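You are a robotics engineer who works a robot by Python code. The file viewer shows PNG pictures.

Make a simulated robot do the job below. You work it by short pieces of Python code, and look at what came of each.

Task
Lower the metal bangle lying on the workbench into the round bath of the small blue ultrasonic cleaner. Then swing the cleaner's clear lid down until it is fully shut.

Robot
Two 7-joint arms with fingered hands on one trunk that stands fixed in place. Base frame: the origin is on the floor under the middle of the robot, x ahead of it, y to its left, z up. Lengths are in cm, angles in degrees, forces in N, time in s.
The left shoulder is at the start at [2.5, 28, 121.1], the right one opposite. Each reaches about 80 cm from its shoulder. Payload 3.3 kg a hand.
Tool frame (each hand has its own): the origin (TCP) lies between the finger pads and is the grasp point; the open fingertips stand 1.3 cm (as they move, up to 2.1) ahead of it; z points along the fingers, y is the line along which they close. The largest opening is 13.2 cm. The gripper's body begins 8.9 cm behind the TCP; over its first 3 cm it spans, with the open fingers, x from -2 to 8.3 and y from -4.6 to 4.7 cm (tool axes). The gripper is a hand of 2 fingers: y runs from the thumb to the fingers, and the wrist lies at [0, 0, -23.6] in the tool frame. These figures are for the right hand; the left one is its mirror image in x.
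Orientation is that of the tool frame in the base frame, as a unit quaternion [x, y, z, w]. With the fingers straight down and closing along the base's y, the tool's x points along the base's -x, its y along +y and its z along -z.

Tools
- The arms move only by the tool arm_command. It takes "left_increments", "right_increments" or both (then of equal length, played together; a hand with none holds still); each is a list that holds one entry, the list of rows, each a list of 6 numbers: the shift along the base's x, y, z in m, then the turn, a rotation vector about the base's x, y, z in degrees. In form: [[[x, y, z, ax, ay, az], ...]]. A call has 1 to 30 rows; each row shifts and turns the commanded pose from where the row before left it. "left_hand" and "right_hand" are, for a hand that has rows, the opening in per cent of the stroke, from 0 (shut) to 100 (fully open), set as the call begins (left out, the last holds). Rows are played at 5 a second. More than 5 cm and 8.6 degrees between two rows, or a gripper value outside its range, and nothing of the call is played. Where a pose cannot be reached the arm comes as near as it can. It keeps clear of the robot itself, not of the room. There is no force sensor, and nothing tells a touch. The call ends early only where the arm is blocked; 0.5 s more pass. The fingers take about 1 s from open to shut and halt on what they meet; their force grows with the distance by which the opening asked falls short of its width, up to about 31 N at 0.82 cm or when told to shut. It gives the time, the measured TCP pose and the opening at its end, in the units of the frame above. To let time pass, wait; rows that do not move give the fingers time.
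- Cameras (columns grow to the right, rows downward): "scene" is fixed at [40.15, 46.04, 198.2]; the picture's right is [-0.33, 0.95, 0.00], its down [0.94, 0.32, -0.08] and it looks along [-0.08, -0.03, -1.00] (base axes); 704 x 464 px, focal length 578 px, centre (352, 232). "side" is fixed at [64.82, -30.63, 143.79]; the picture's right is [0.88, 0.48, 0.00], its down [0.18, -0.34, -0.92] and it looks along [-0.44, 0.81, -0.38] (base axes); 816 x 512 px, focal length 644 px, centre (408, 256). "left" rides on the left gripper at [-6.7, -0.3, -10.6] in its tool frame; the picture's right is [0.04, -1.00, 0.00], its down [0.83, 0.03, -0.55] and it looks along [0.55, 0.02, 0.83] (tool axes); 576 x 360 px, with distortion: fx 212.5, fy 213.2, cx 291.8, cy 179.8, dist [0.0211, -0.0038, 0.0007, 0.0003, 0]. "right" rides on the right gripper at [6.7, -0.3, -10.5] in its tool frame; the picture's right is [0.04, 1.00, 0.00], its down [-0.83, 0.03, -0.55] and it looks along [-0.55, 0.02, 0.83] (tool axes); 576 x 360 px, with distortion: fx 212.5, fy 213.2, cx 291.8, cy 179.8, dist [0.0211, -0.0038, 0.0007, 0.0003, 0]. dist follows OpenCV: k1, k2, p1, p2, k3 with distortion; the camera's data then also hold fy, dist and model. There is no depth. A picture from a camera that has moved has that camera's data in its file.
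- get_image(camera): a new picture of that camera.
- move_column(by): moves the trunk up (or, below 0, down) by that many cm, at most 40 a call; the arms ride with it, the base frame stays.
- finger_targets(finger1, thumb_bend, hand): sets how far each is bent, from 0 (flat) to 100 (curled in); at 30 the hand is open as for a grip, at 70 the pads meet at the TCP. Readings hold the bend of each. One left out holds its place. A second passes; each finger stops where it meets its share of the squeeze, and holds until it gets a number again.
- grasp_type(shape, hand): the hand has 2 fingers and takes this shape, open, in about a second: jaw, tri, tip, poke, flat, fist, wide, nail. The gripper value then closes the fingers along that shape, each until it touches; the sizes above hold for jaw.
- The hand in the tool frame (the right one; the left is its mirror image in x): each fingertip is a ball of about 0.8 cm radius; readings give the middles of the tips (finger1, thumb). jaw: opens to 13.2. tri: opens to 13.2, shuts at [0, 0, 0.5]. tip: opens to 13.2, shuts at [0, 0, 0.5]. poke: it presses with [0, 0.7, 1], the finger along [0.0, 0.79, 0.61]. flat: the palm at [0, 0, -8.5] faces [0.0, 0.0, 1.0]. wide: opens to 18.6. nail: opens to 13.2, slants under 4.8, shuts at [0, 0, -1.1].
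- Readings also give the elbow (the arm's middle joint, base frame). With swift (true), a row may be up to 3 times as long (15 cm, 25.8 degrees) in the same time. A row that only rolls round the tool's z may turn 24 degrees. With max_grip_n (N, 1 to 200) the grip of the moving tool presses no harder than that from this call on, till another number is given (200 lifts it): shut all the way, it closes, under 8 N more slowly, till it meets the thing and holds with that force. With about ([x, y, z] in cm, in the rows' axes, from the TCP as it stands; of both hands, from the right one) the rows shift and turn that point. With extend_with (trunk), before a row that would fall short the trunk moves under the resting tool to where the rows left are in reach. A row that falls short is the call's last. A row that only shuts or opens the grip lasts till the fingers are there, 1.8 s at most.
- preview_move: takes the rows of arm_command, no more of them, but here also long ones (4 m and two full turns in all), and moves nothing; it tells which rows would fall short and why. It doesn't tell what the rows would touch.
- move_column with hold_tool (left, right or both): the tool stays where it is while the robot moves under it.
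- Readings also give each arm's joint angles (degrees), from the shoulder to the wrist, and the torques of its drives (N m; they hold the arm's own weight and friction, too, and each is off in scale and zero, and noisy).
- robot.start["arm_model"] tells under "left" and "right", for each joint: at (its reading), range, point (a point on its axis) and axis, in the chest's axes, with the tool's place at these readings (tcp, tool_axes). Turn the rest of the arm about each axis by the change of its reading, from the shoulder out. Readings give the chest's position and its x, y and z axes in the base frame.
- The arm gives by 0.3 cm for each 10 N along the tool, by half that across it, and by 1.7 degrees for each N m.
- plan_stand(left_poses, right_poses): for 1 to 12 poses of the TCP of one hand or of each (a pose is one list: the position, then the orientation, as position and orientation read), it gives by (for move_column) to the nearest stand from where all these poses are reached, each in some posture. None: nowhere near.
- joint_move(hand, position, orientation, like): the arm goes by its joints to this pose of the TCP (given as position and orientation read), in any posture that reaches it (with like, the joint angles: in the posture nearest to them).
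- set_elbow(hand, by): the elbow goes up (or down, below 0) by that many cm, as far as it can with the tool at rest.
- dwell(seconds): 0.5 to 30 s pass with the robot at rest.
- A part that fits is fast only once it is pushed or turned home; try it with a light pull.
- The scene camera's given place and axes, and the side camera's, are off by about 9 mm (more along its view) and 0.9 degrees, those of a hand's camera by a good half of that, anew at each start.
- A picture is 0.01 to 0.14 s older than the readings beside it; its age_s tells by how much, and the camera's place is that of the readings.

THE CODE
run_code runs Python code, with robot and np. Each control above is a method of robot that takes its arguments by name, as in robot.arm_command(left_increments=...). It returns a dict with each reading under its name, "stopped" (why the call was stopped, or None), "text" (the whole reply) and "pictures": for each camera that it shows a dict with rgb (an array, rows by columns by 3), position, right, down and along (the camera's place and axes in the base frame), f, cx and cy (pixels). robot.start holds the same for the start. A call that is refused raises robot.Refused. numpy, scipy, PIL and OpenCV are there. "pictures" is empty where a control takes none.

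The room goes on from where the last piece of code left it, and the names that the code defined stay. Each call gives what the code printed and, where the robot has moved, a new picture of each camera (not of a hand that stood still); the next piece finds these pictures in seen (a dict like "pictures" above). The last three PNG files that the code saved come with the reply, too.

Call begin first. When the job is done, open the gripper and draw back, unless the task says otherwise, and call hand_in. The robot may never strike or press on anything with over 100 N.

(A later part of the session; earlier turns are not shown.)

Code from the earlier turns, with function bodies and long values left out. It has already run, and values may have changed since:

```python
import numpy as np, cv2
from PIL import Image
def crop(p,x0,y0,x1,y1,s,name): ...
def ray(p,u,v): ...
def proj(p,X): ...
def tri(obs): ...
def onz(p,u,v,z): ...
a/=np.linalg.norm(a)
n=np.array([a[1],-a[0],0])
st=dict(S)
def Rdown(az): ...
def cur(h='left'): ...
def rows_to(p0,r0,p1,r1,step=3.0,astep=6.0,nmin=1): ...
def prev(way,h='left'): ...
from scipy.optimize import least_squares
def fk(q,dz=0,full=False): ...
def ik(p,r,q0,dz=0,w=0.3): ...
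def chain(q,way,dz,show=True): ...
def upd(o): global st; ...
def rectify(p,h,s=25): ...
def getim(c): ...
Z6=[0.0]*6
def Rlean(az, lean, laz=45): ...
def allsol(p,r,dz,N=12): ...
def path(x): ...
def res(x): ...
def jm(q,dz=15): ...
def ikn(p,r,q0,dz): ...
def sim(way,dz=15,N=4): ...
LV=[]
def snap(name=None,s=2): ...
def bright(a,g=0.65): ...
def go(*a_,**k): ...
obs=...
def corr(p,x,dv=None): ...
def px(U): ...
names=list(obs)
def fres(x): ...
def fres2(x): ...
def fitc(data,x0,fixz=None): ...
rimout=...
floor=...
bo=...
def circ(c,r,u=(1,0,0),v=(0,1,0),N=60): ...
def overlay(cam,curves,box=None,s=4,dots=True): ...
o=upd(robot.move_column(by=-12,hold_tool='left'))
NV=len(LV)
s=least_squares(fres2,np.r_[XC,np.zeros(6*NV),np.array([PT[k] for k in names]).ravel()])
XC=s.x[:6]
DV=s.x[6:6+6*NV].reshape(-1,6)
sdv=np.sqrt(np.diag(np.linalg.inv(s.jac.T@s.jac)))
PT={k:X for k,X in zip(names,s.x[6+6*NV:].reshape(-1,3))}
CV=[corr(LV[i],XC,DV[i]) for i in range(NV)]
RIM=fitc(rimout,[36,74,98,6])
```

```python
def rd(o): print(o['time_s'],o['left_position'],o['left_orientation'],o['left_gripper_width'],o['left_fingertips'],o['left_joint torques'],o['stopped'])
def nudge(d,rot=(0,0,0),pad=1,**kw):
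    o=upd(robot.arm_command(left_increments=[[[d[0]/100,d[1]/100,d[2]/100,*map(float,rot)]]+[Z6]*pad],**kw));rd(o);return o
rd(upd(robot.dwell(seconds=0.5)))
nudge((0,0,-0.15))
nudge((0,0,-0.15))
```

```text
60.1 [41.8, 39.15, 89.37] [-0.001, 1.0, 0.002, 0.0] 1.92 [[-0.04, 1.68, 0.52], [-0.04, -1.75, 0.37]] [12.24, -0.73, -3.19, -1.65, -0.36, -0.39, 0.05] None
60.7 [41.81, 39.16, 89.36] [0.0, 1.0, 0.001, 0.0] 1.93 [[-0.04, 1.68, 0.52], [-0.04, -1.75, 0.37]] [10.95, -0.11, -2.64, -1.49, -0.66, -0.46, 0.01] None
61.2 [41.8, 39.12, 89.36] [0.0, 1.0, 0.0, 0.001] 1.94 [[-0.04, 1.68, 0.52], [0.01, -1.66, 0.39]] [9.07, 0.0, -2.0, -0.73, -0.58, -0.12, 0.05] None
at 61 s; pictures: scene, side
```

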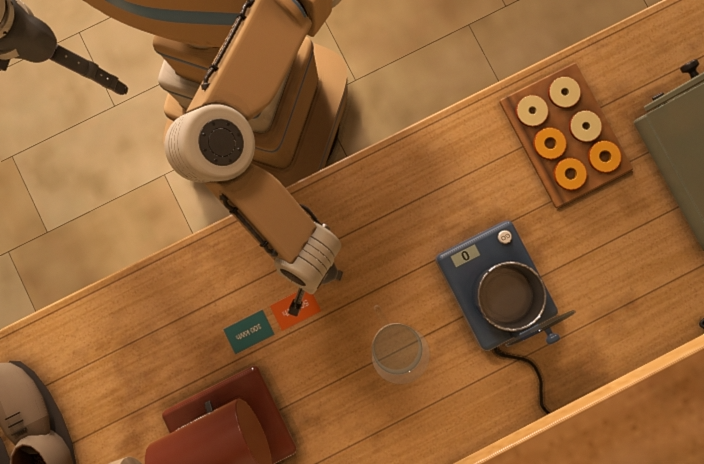

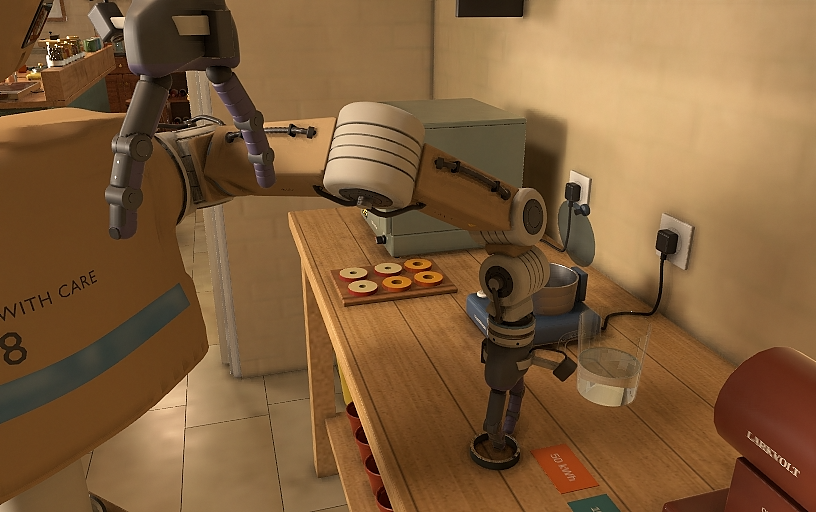

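```python
nudge((0,0,0.5))
o=upd(robot.arm_command(left_increments=[[Z6]],left_hand=0,max_grip_n=12));rd(o)
rd(upd(robot.dwell(seconds=0.5)))
snap('a.png')
o=upd(robot.arm_command(left_increments=[[[0,0,0.005,0,0,0]]*5]));rd(o)
i=snap('b.png');crop({'rgb':bright(getim('side')['rgb'])},450,380,550,480,9,'c.png')
```

```text
61.8 [41.83, 39.16, 89.39] [-0.001, 1.0, 0.0, -0.001] 1.66 [[0.0, 1.7, 0.55], [0.05, -1.76, 0.53]] [13.48, -0.77, -3.69, -1.12, -0.36, -0.32, 0.0] None
62.5 [41.81, 39.3, 89.44] [-0.001, 1.0, 0.003, 0.001] 0.22 [[0.0, 1.02, 0.53], [0.02, -0.92, 0.53]] [12.93, -0.82, -3.29, -0.78, 0.18, 0.03, 0.01] None
63.0 [41.86, 39.22, 89.35] [0.0, 1.0, 0.002, 0.001] 0.22 [[-0.03, 0.77, 0.44], [0.03, -0.83, 0.42]] [13.59, -0.55, -3.95, -0.79, -0.15, 0.04, 0.0] None
64.5 [41.85, 39.31, 91.75] [0.0, 1.0, 0.002, 0.001] 0.2 [[-0.03, 0.77, 0.44], [0.03, -0.83, 0.42]] [14.55, -0.48, -3.93, -1.47, 0.05, 0.07, 0.05] None
at 64 s; pictures: scene, left, side, a.png, b.png, c.png
```

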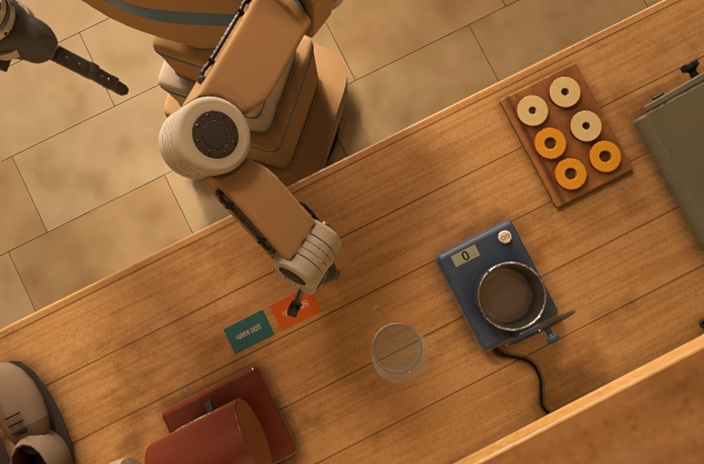

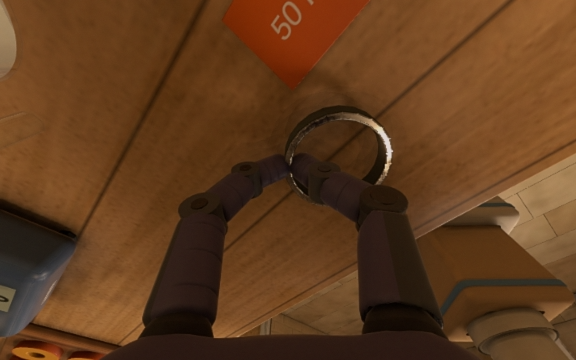

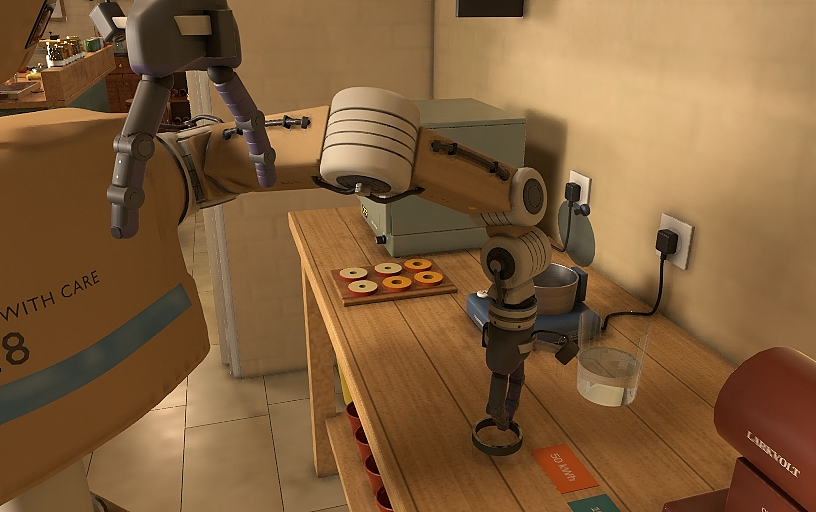

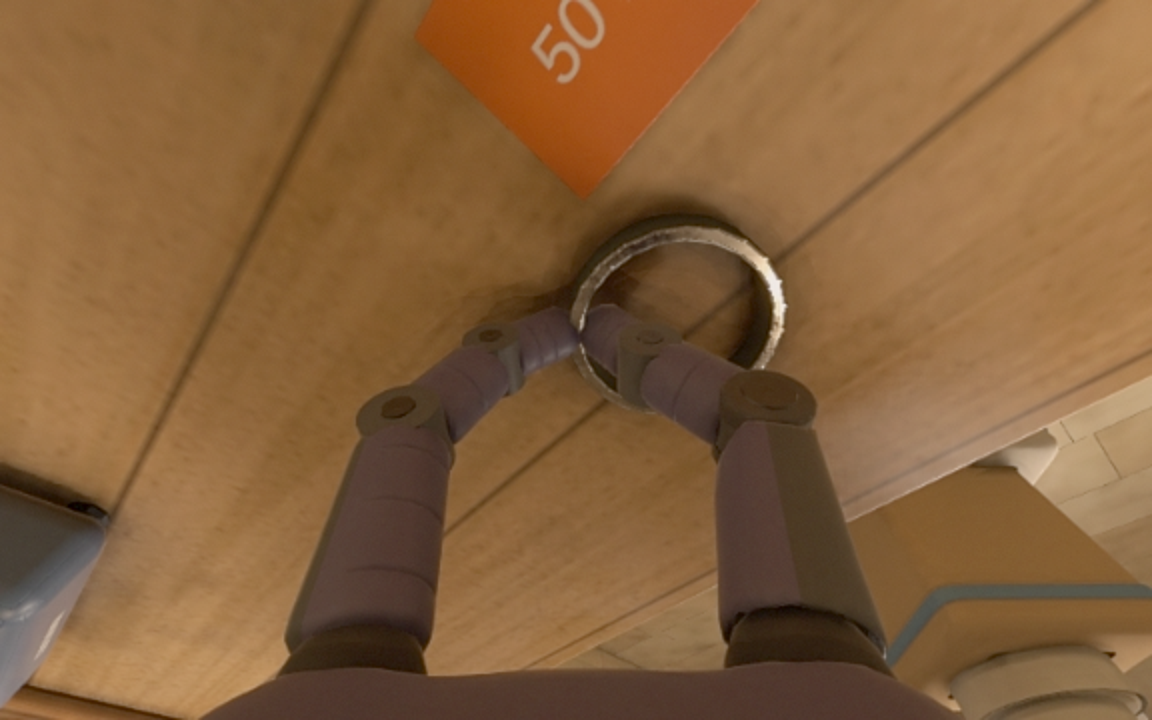

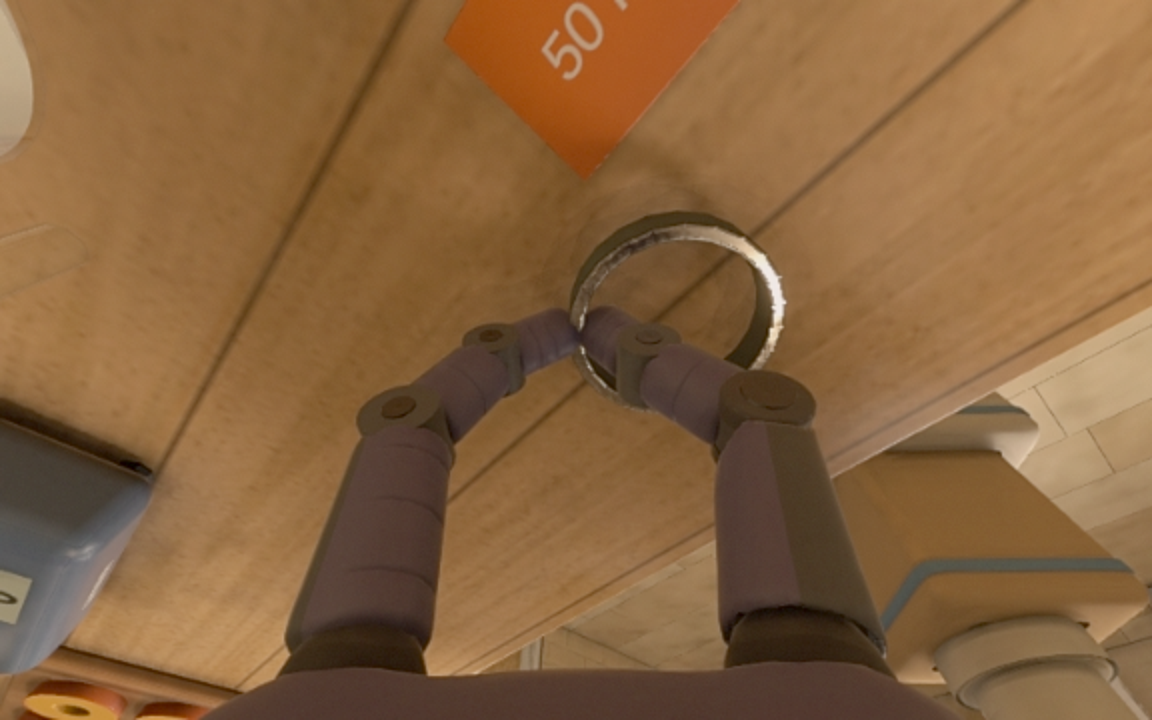

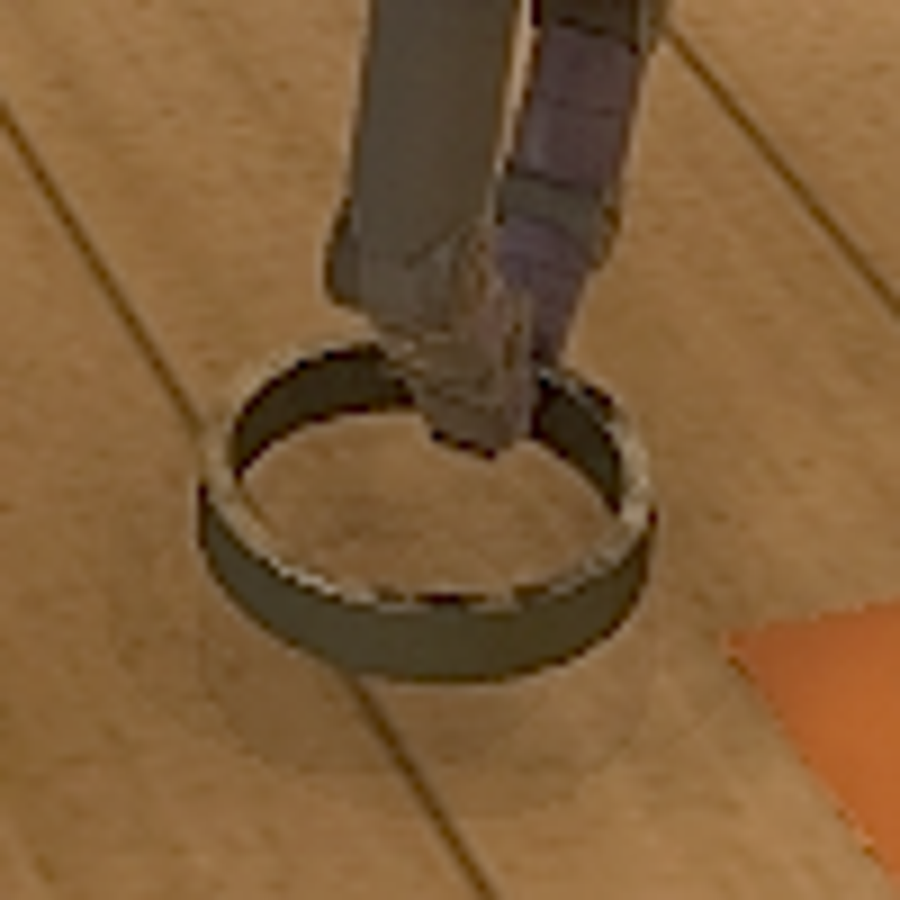

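```python
i0=len(LV)-1
rd(upd(robot.dwell(seconds=5)));i1=snap()
o=upd(robot.arm_command(left_increments=[[[0.015,0,0,0,0,0],[0,0.015,0,0,0,0],[-0.015,0,0.01,0,0,0],[0,-0.015,-0.01,0,0,0],Z6]]));rd(o)
rd(upd(robot.dwell(seconds=2)));i2=snap()
ims=[cv2.resize(bright(LV[k]['rgb'][95:215,275:405]),None,fx=4,fy=4,interpolation=cv2.INTER_CUBIC) for k in (i0-1,i0,i1,i2)]
Image.fromarray(np.vstack([np.hstack(ims[:2]),np.hstack(ims[2:])])).save('a.png')
```

```text
69.5 [41.9, 39.27, 91.77] [0.0, 1.0, 0.002, 0.001] 0.2 [[-0.03, 0.77, 0.44], [-0.04, -0.7, 0.29]] [14.5, -0.48, -4.23, -1.39, 0.02, 0.0, 0.03] None
70.9 [41.85, 39.41, 91.87] [0.0, 1.0, 0.002, 0.001] 0.2 [[-0.03, 0.77, 0.44], [-0.04, -0.7, 0.29]] [14.92, -0.88, -4.15, -1.33, 0.09, 0.05, 0.07] None
72.9 [41.87, 39.4, 91.88] [0.0, 1.0, 0.002, 0.001] 0.2 [[-0.03, 0.77, 0.44], [-0.04, -0.7, 0.29]] [14.51, -0.6, -4.01, -1.51, 0.04, 0.0, 0.04] None
at 73 s; pictures: scene, side, a.png
```

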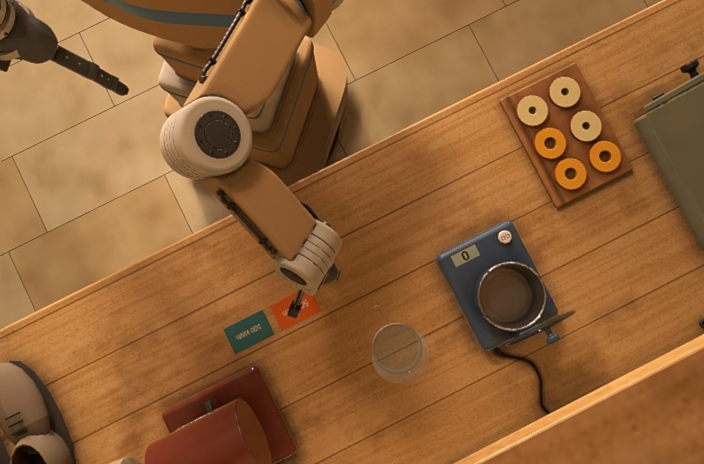

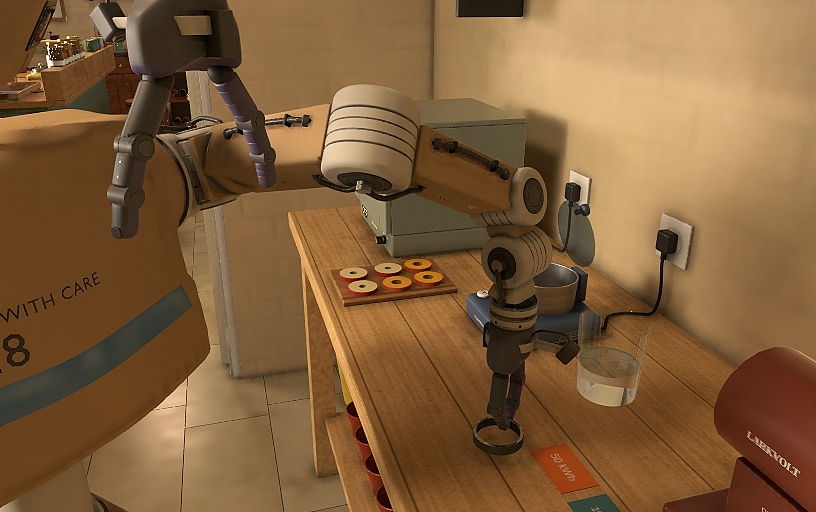

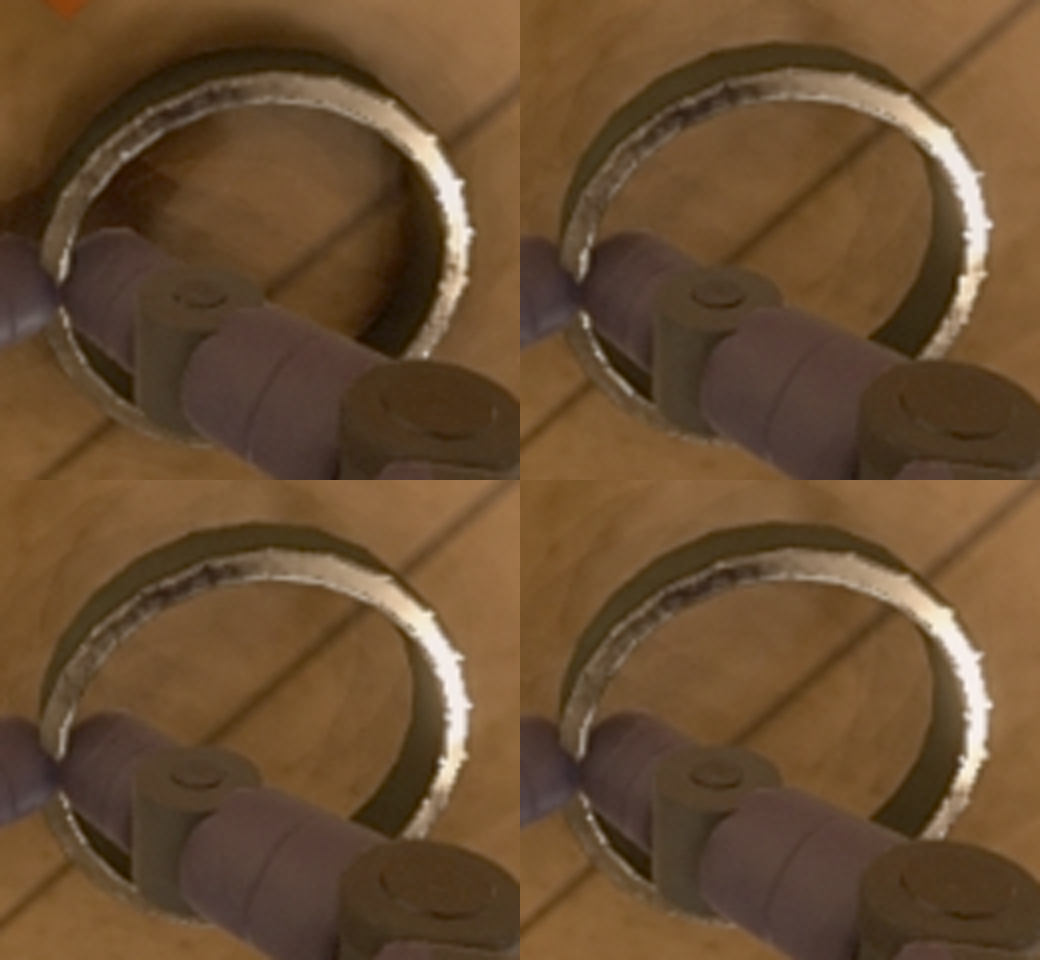

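```python
BC=np.array([35.83,74.12]);ZR=98.05;ZF=93.25
def Rin(z): return np.interp(z,[ZF,ZR],[5.2,5.72])
F1=np.array([[0,0.85,0.48,.8],[0,2.55,-1.0,.8],[0,4.0,-4.2,.92],[0,3.2,-8.7,.95]])
TH=np.array([[0,-0.85,0.42,.8],[0,-2.1,-1.5,.8],[0,-4.2,-4.3,.97],[0,-3.1,-8.7,1.05]])
def dens(F): return np.vstack([F[i]+(F[i+1]-F[i])*t for i in range(3) for t in np.linspace(0,1,12)])
def clear(F,p,r):
    D=dens(F);W=r.apply(D[:,:3])+p;rad=np.linalg.norm(W[:,:2]-BC,axis=1)
    d=np.where(W[:,2]<ZR,Rin(W[:,2])-rad,np.hypot(np.maximum(5.72-rad,0),W[:,2]-ZR))-D[:,3]
    return d.min()
ringb=circ([0,-3.07,1.75],3.33)
def cl(p,r):
    W=r.apply(ringb)+p
    return clear(F1,p,r),clear(TH,p,r),(Rin(W[:,2])-np.linalg.norm(W[:,:2]-BC,axis=1)).min(),W[:,2].min()-ZF
laz=55;u=np.array([np.cos(np.radians(laz)),np.sin(np.radians(laz)),0])
for th in (0,5,8,12,16):
    r=Rlean(laz+90,th,laz)
    for dzz in (1.7+6.4*np.sin(np.radians(th)),1.75):
        best=max(((min(cl(np.r_[BC,ZF+dzz]+u*s_,r)[:3]),s_) for s_ in np.arange(0,3,.05)))
        print(th,round(dzz,2),np.round(best,2),np.round(cl(np.r_[BC,ZF+dzz]+u*best[1],r),2))
```

```text
0 1.7 [0.  1.2] [ 0.04  2.    0.   -0.05]
0 1.75 [0.02 1.25] [0.02 2.07 0.05 0.  ]
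5 2.26 [0.41 1.45] [ 0.41  1.98  0.43 -0.04]
5 1.75 [0.33 1.35] [ 0.33  1.69  0.33 -0.55]
8 2.59 [0.63 1.55] [ 0.63  1.94  0.66 -0.03]
8 1.75 [0.5 1.4] [ 0.5   1.47  0.51 -0.87]
12 3.03 [0.9 1.6] [ 0.91  1.83  0.9  -0.01]
12 1.75 [0.74 1.45] [ 0.74  1.22  0.75 -1.29]
16 3.46 [1.13 1.6 ] [1.17 1.69 1.13 0.02]
16 1.75 [0.97 1.45] [ 1.02  0.97  0.98 -1.7 ]
at 73 s; pictures: none, as the robot has not moved
```

```python
lid={0:[(471,326),(630,346),(560,372),(500,302)],1:[(393,50),(673,60),(545,158),(440,127),(640,128)],2:[(262,250),(355,137),(471,265),(385,386)],5:[(779,215),(965,31),(1088,180),(910,351),(1048,60),(1020,308)],3:[(345,28)],4:[(850,80),(955,45)]}
def lidn(az,el): return np.array([np.cos(np.radians(az))*np.cos(np.radians(el)),np.sin(np.radians(az))*np.cos(np.radians(el)),np.sin(np.radians(el))])
def f(x):
    N=lidn(x[3],x[4]);r=[]
    for i,L in lid.items():
        for U in L:
            o,d=ray(CV[i],*px(U));X=o+d*((x[:3]-o)@N)/(d@N);r.append(np.linalg.norm(X-x[:3])-x[5])
    r.append((PT['stem']-x[:3])@N-0.15)
    return np.array(r)
s_=least_squares(f,[40,78.5,105,45,10,6.2]);LID=s_.x;print(LID.round(2),np.sqrt(np.mean(s_.fun**2)))
print('cleaner axis',np.degrees(np.arctan2(*(PT['dTL']-PT['dTR'])[[1,0]]))-90,np.degrees(np.arctan2(*(PT['dBL']-PT['dBR'])[[1,0]]))-90)
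def bc(X): X=np.array(X);return np.array([(X[:2]-BC)@n[:2],(X[:2]-BC)@a[:2],X[2]]).round(2)
print('lid c',bc(LID[:3]),'stem',bc(PT['stem']),'head',bc(PT['head']))
N=lidn(LID[3],LID[4]);e1=np.cross([0,0,1],N);e1/=np.linalg.norm(e1);e2=np.cross(N,e1)
print('bottom',bc(LID[:3]-e2*LID[5]),'top',bc(LID[:3]+e2*LID[5]))
# post top corners
for nm,L in {'p1':[(1,(532,158)),(2,(479,250)),(5,(783,148))],'p2':[(1,(592,154)),(2,(462,188)),(5,(771,218)),(4,(747,41))]}.items():
    X,e=tri([(CV[i],*px(U)) for i,U in L]);print(nm,bc(X),e)
cs=[circ(LID[:3],LID[5],e1,e2),np.array([PT['stem'],PT['head']])]
Image.fromarray(np.vstack([np.hstack([overlay(CV[0],cs,(215,110,345,240)),overlay(CV[2],cs,(120,65,250,195))]),np.hstack([overlay(CV[1],cs,(180,0,353,173),3)[:519,:519],overlay(CV[5],cs,(373,5,547,178),3)[:519,:521]])])).save('a.png')
```

```text
[ 39.74  78.02 105.48  45.37   9.09   6.19] 0.057972766841577664
cleaner axis 45.07826261610421 45.07694789470537
lid c [ 5.5200e+00 -4.0000e-02  1.0548e+02] stem [ 5.1800e+00 -7.0000e-02  1.0947e+02] head [ 6.9100e+00 -3.0000e-02  1.0997e+02]
bottom [ 6.500e+00 -4.000e-02  9.937e+01] top [ 4.5500e+00 -4.0000e-02  1.1159e+02]
p1 [ 7.45  1.91 98.17] [0.04, 0.11, 0.08]
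p2 [ 7.73 -1.97 97.92] [0.09, 0.09, 0.09, 0.1]
at 73 s; pictures: a.png
```

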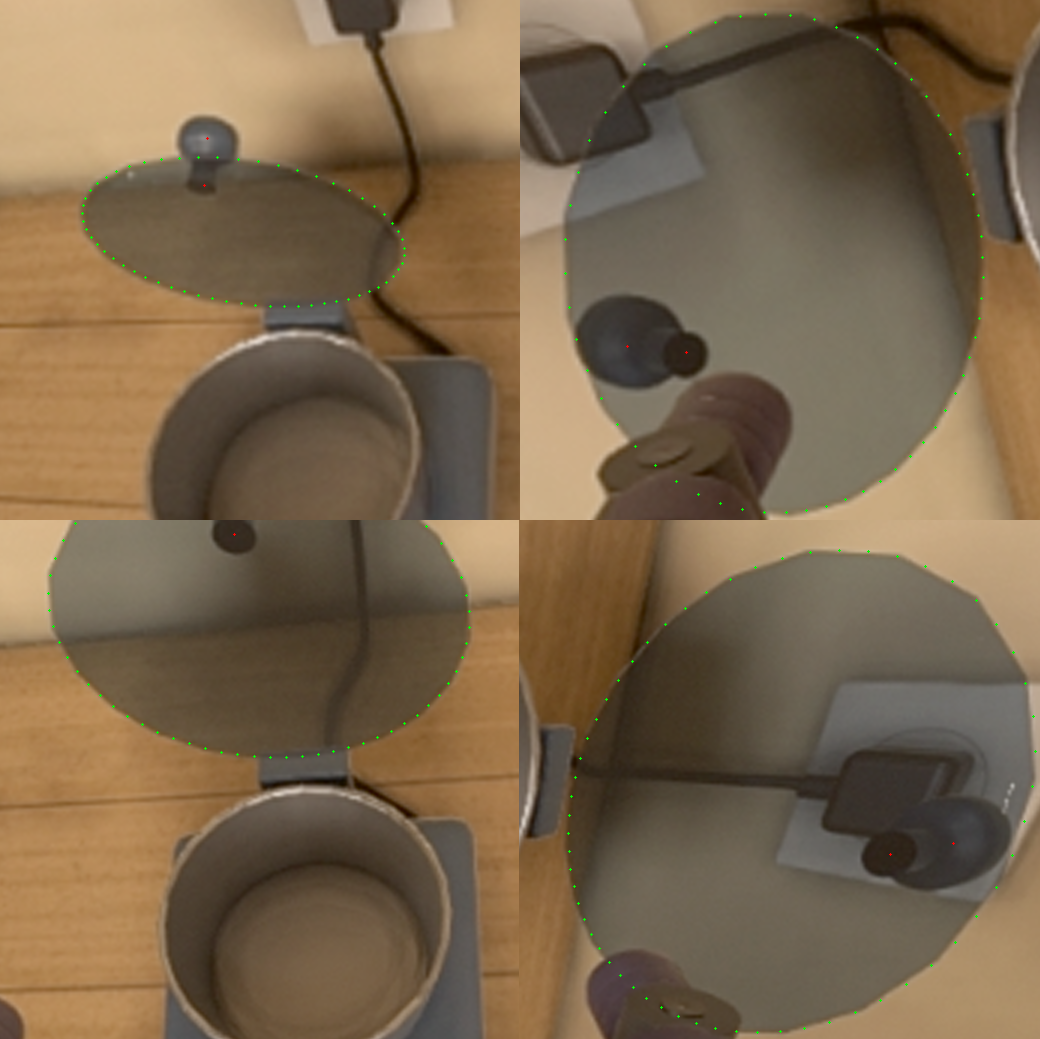

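```python
LN=lidn(LID[3],LID[4])
def liddist(W):
    d=W-LID[:3];h=d@LN;rho=np.linalg.norm(d-np.outer(h,LN),axis=1)
    return np.hypot(np.maximum(np.abs(h)-0.15,0),np.maximum(rho-LID[5],0))
palm=np.array([[x,y,z] for x in (-1.5,0,1.5) for y in (4.7,) for z in (-9.2,-10,-11,-12)]+[[0,3.3,z] for z in (-14,-16,-18)]+[[0,5,z] for z in (-20,-23)])
def cl2(p,r):
    D=dens(F1);W=r.apply(D[:,:3])+p
    Wr=np.vstack([r.apply(ringb)+p,r.apply(ringb-[0,0,1.2])+p]);rad=np.linalg.norm(Wr[:,:2]-BC,axis=1)
    dr=np.where(Wr[:,2]<ZR,Rin(Wr[:,2])-rad,np.hypot(np.maximum(5.72-rad,0),Wr[:,2]-ZR)).min()
    return np.array([clear(F1,p,r),clear(TH,p,r),dr,(liddist(W)-D[:,3]).min(),liddist(r.apply(palm)+p).min(),Wr[:,2].min()-ZF])
laz=50;u=np.array([np.cos(np.radians(laz)),np.sin(np.radians(laz)),0])
def bp(s_,z,th): return (np.r_[BC,z]+u*s_,Rlean(laz+90,th,laz))
plan=[(-4,104,22),(0,104,22),(0.5,102.5,22),(0.9,101,22),(1.2,99.5,21),(1.45,98,18),(1.55,96.7,15),(1.45,95.2,15)]
for w in plan: print(w,cl2(*bp(*w)).round(2))
way=[([41.8,39.4,102],Rdown(180)),([35,52,104],Rlean(160,12,65)),([31,64,104],Rlean(140,22,50))]+[bp(*w) for w in plan]
prev(way)
```

```text
(-4, 104, 22) [5.61 4.55 1.93 5.6  7.92 6.73]
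(0, 104, 22) [6.72 6.41 1.98 1.66 4.41 6.73]
(0.5, 102.5, 22) [5.26 5.41 1.04 1.41 3.18 5.23]
(0.9, 101, 22) [3.98 4.28 0.89 1.25 2.5  3.73]
(1.2, 99.5, 21) [2.95 3.2  1.   1.11 2.25 2.32]
(1.45, 98, 18) [1.92 2.34 0.98 0.84 1.72 1.11]
(1.55, 96.7, 15) [1.18 1.74 0.85 0.71 1.32 0.1 ]
(1.45, 95.2, 15) [ 0.98  1.04  0.61  1.04  1.66 -1.4 ]
every row is in reach
left fingertips at the last pose, as now bent (base frame): [[37.3, 75.7, 94.9], [36.4, 74.6, 94.5]]
at 73 s; pictures: scene, side
```

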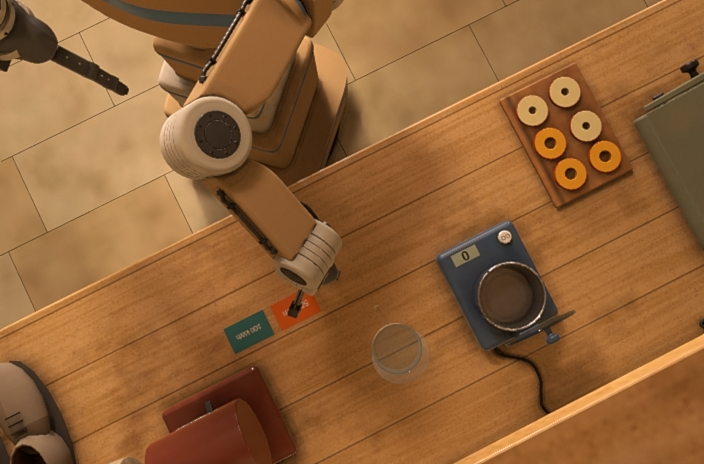

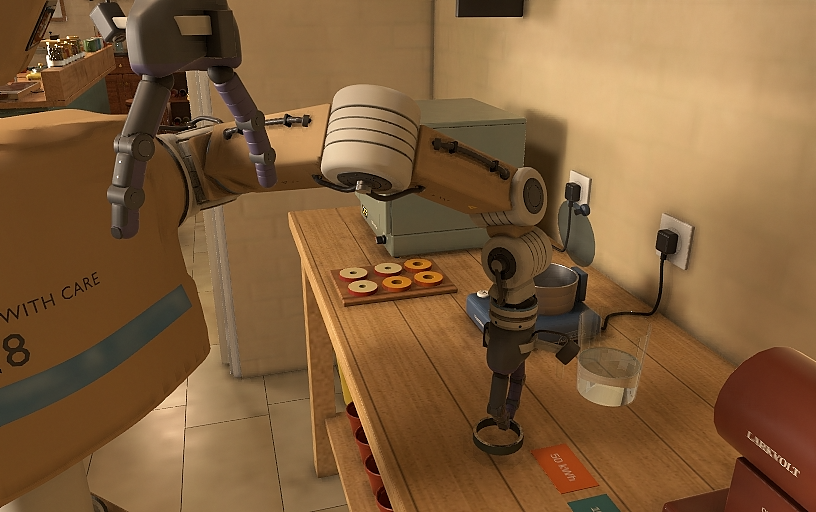

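```python
go(way[:2],step=1.5,astep=3)
go(way[2:4],step=1.5,astep=3)
i=snap('a.png');c=corr(LV[i],XC)
cs=[circ(RIM[:3],RIM[3]),circ([*BC,ZF],5.2),circ(LID[:3],LID[5],e1,e2),LV[i]['tr'].apply(circ([0,-3.07,0.6],3.33))+LV[i]['tp']]
Image.fromarray(overlay(c,cs,(130,30,430,260),4)).save('a.png')
```

```text
t 76.6 pos [ 35.    51.77 103.96] err [ 0.   -0.23 -0.04] 0.22 w 0.2 q [119.3, -9.6, 101.6, 108.1, 64.4, 17.4, -122.7] elb [28.2, 25.9, 137.57]
t 80.0 pos [ 33.41  71.17 103.73] err [ 0.15  0.11 -0.27] 0.29 w 0.2 q [117.6, 22.8, 97.1, 81.2, 63.4, 8.2, -149.5] elb [25.52, 41.75, 135.12]
at 80 s; pictures: scene, left, side, a.png
```

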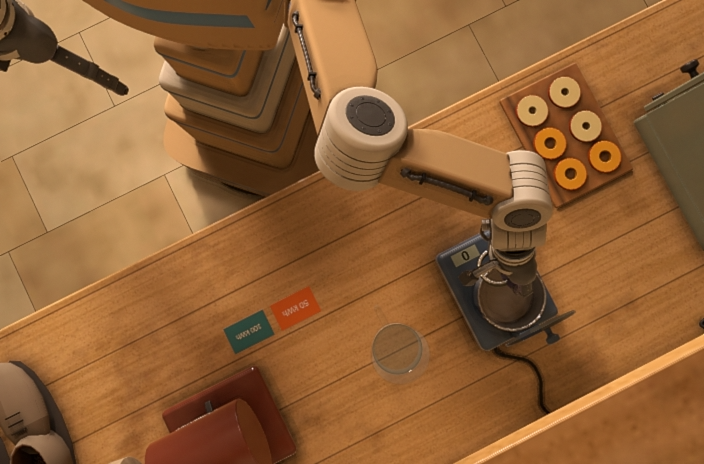

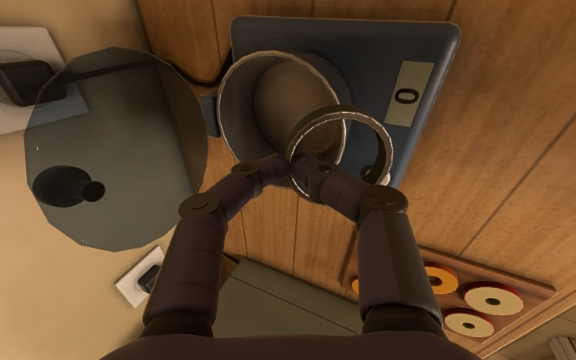

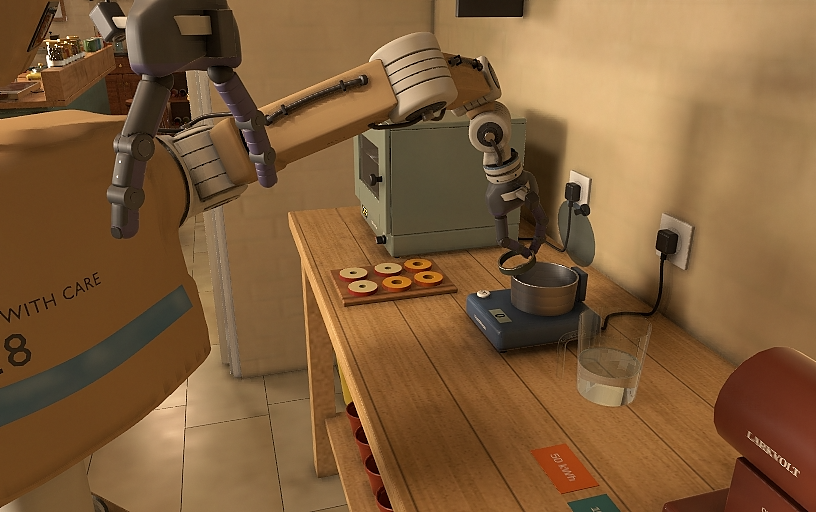

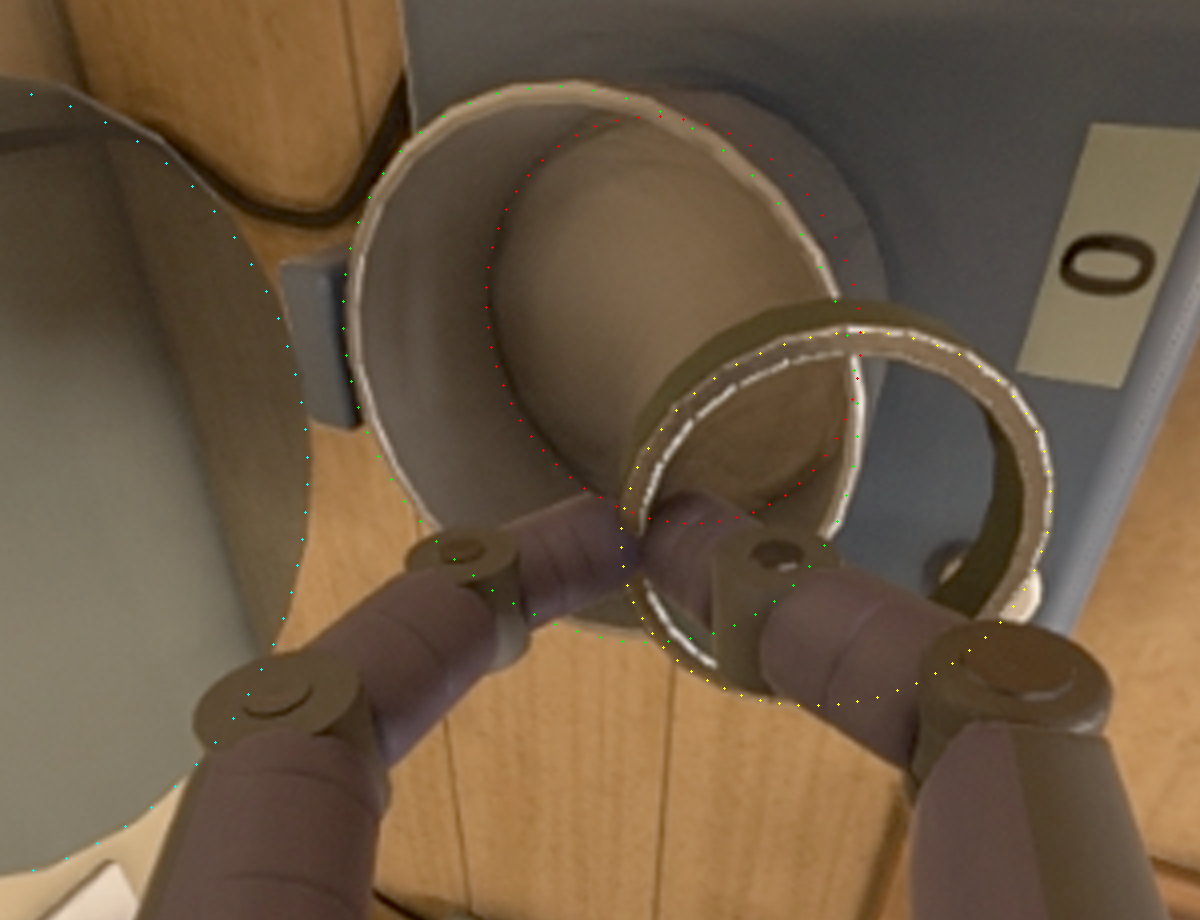

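```python
def look(box=(130,30,430,260)):
    i=snap();c=corr(LV[i],XC)
    cs=[circ(RIM[:3],RIM[3]),circ([*BC,ZF],5.2),circ(LID[:3],LID[5],e1,e2),LV[i]['tr'].apply(circ([0,-3.07,0.6],3.33))+LV[i]['tp']]
    Image.fromarray(overlay(c,cs,box,4)).save('a.png')
    crop({'rgb':bright(getim('side')['rgb'])},470,170,620,340,6,'b.png')
go([bp(*w) for w in plan[1:3]],step=0.7,astep=1.5)
print(cl2(*cur()).round(2))
go([bp(*w) for w in plan[3:5]],step=0.5,astep=1.5)
print(cl2(*cur()).round(2),st['left_joint torques'])
look()
```

```text
t 82.7 pos [ 36.08  74.39 102.69] err [-0.07 -0.11  0.19] 0.19 w 0.2 q [115.7, 30.8, 102.3, 63.4, 60.7, 13.5, -141.3] elb [23.81, 45.19, 133.37]
[5.49 5.51 1.02 1.51 3.38 5.42]
t 84.8 pos [36.59 74.99 99.5 ] err [-0.01 -0.05  0.  ] 0.34 w 0.2 q [112.0, 34.3, 107.6, 59.0, 57.7, 13.8, -140.9] elb [23.81, 46.37, 131.56]
[3.   3.16 0.96 1.17 2.33 2.31] [10.32, -3.17, -3.4, -2.67, -0.37, -0.24, 0.02]
at 85 s; pictures: scene, left, side, a.png, b.png
```

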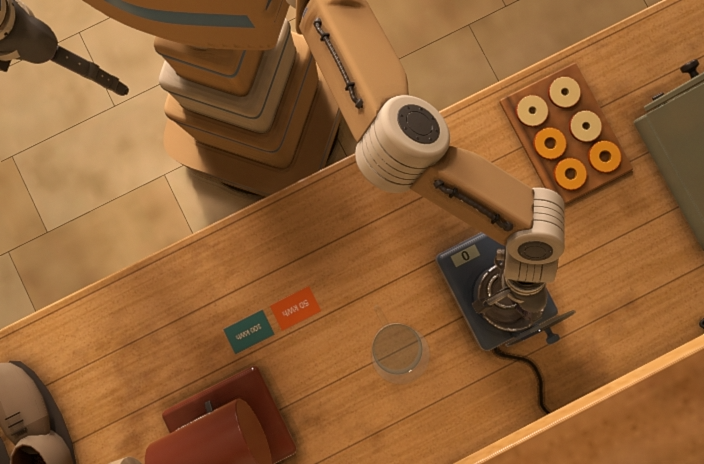

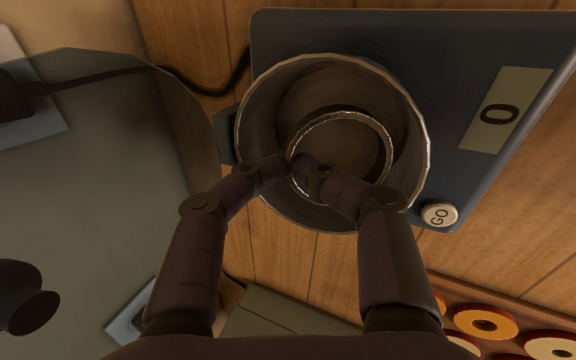

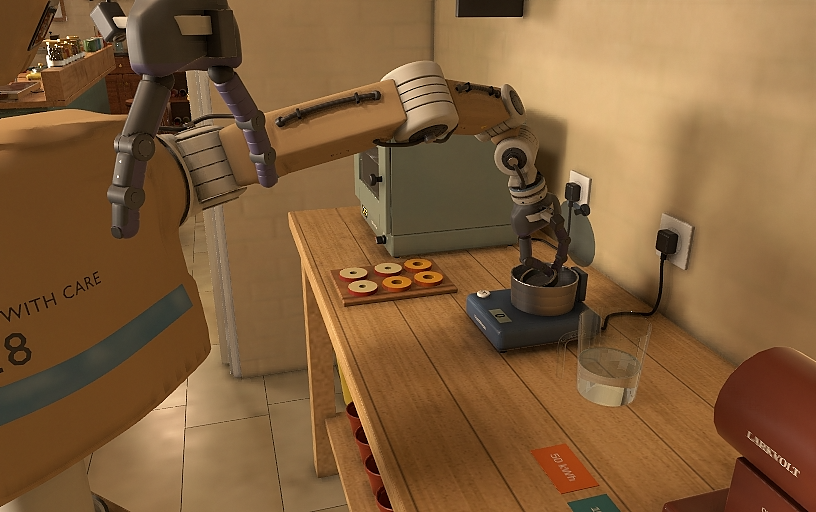

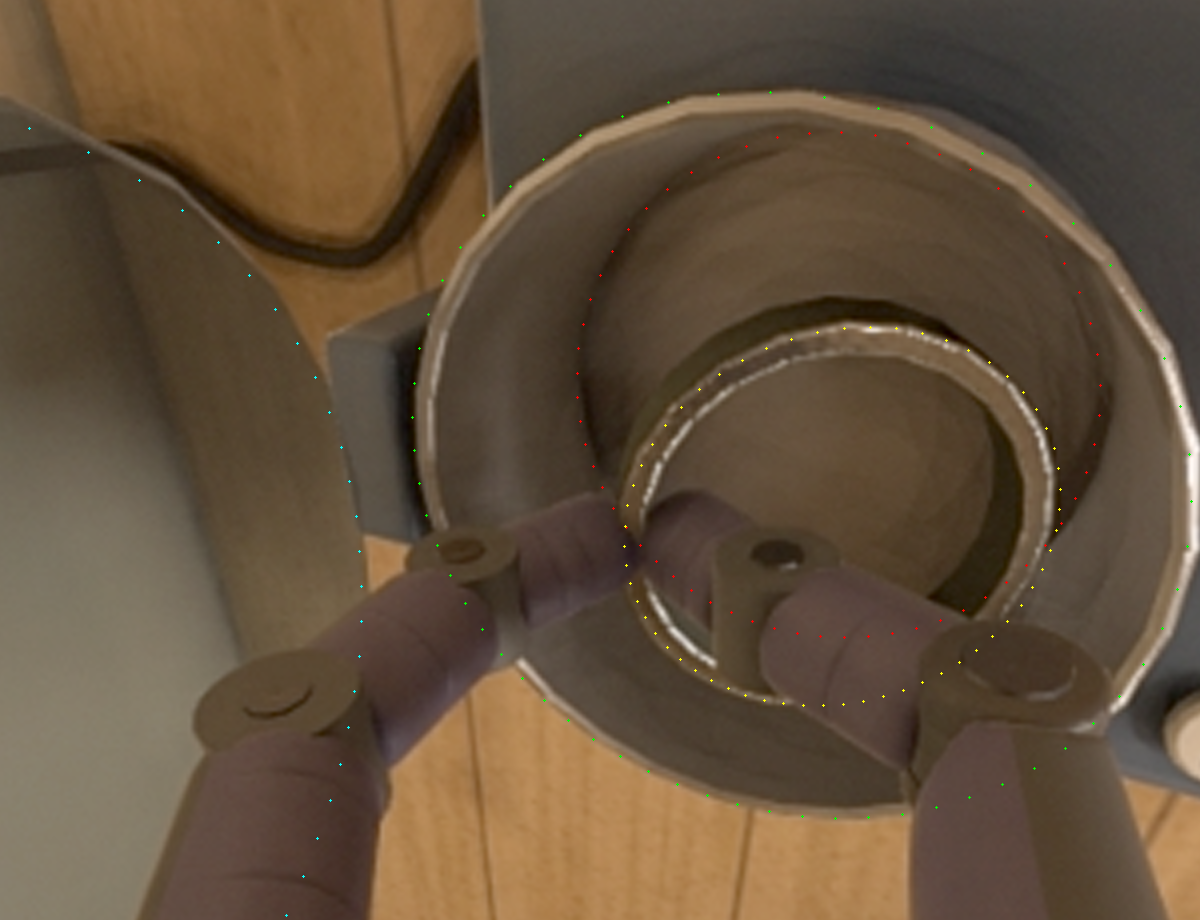

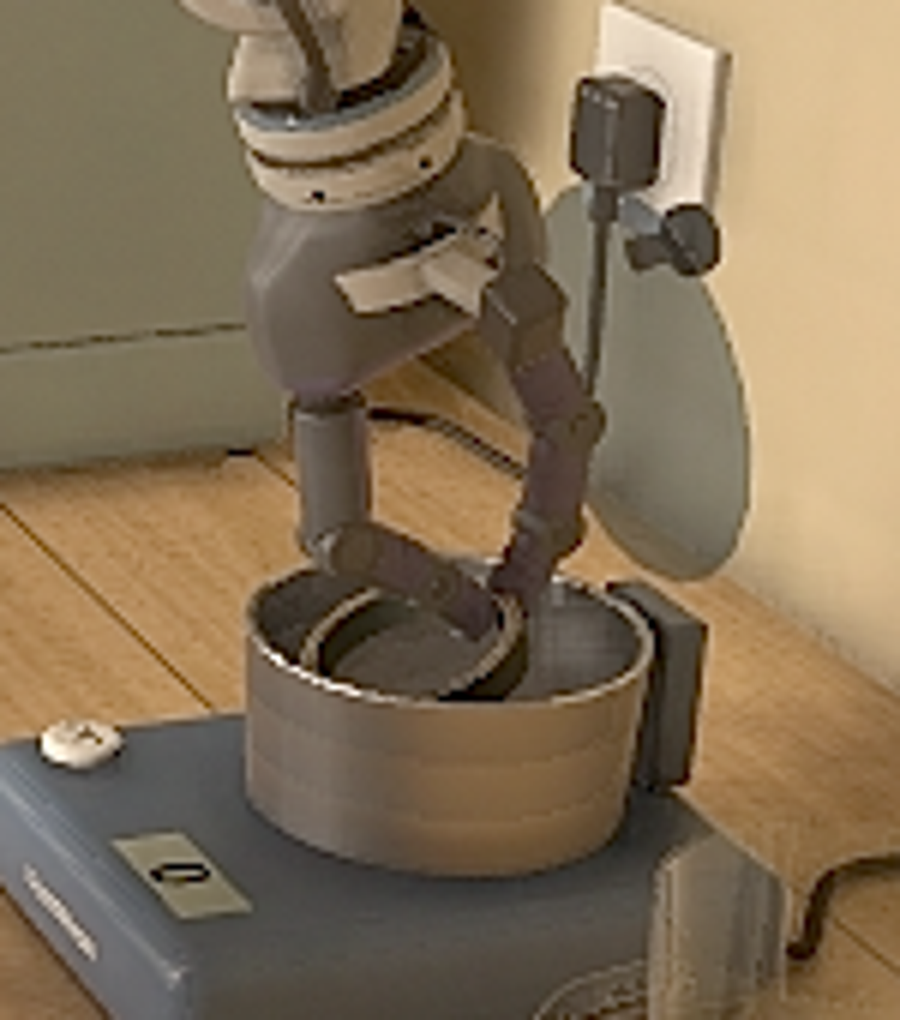

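```python
BC=BC-0.1*n[:2]
go([bp(1.4,98,18),bp(1.5,96.7,15)],step=0.4,astep=1.0)
print(cl2(*cur()).round(2),st['left_joint torques'])
go([bp(1.45,96.0,14.5)],step=0.25,astep=1.0)
print(cl2(*cur()).round(2),st['left_joint torques'],st['left_fingertips'])
look((170,60,470,290))
```

```text
t 87.6 pos [36.6  75.14 96.72] err [-0.12 -0.06  0.02] 0.09 w 0.2 q [107.6, 44.8, 118.8, 38.6, 58.3, 28.9, -134.3] elb [20.98, 50.37, 128.28]
[1.36 1.63 0.67 0.97 1.59 0.13] [10.65, -3.37, -2.02, -2.63, -0.27, -0.15, 0.02]
t 88.6 pos [36.76 75.33 95.8 ] err [ 0.07  0.17 -0.2 ] 0.27 w 0.2 q [106.0, 46.2, 121.8, 35.6, 57.4, 31.2, -133.8] elb [20.49, 50.61, 127.31]
[ 0.9   1.41  0.81  0.83  1.38 -0.73] [10.25, -3.27, -1.88, -2.61, -0.27, -0.17, 0.01] [[-0.04, 0.81, 0.51], [-0.04, -0.7, 0.29]]
at 89 s; pictures: scene, left, side, a.png, b.png
```

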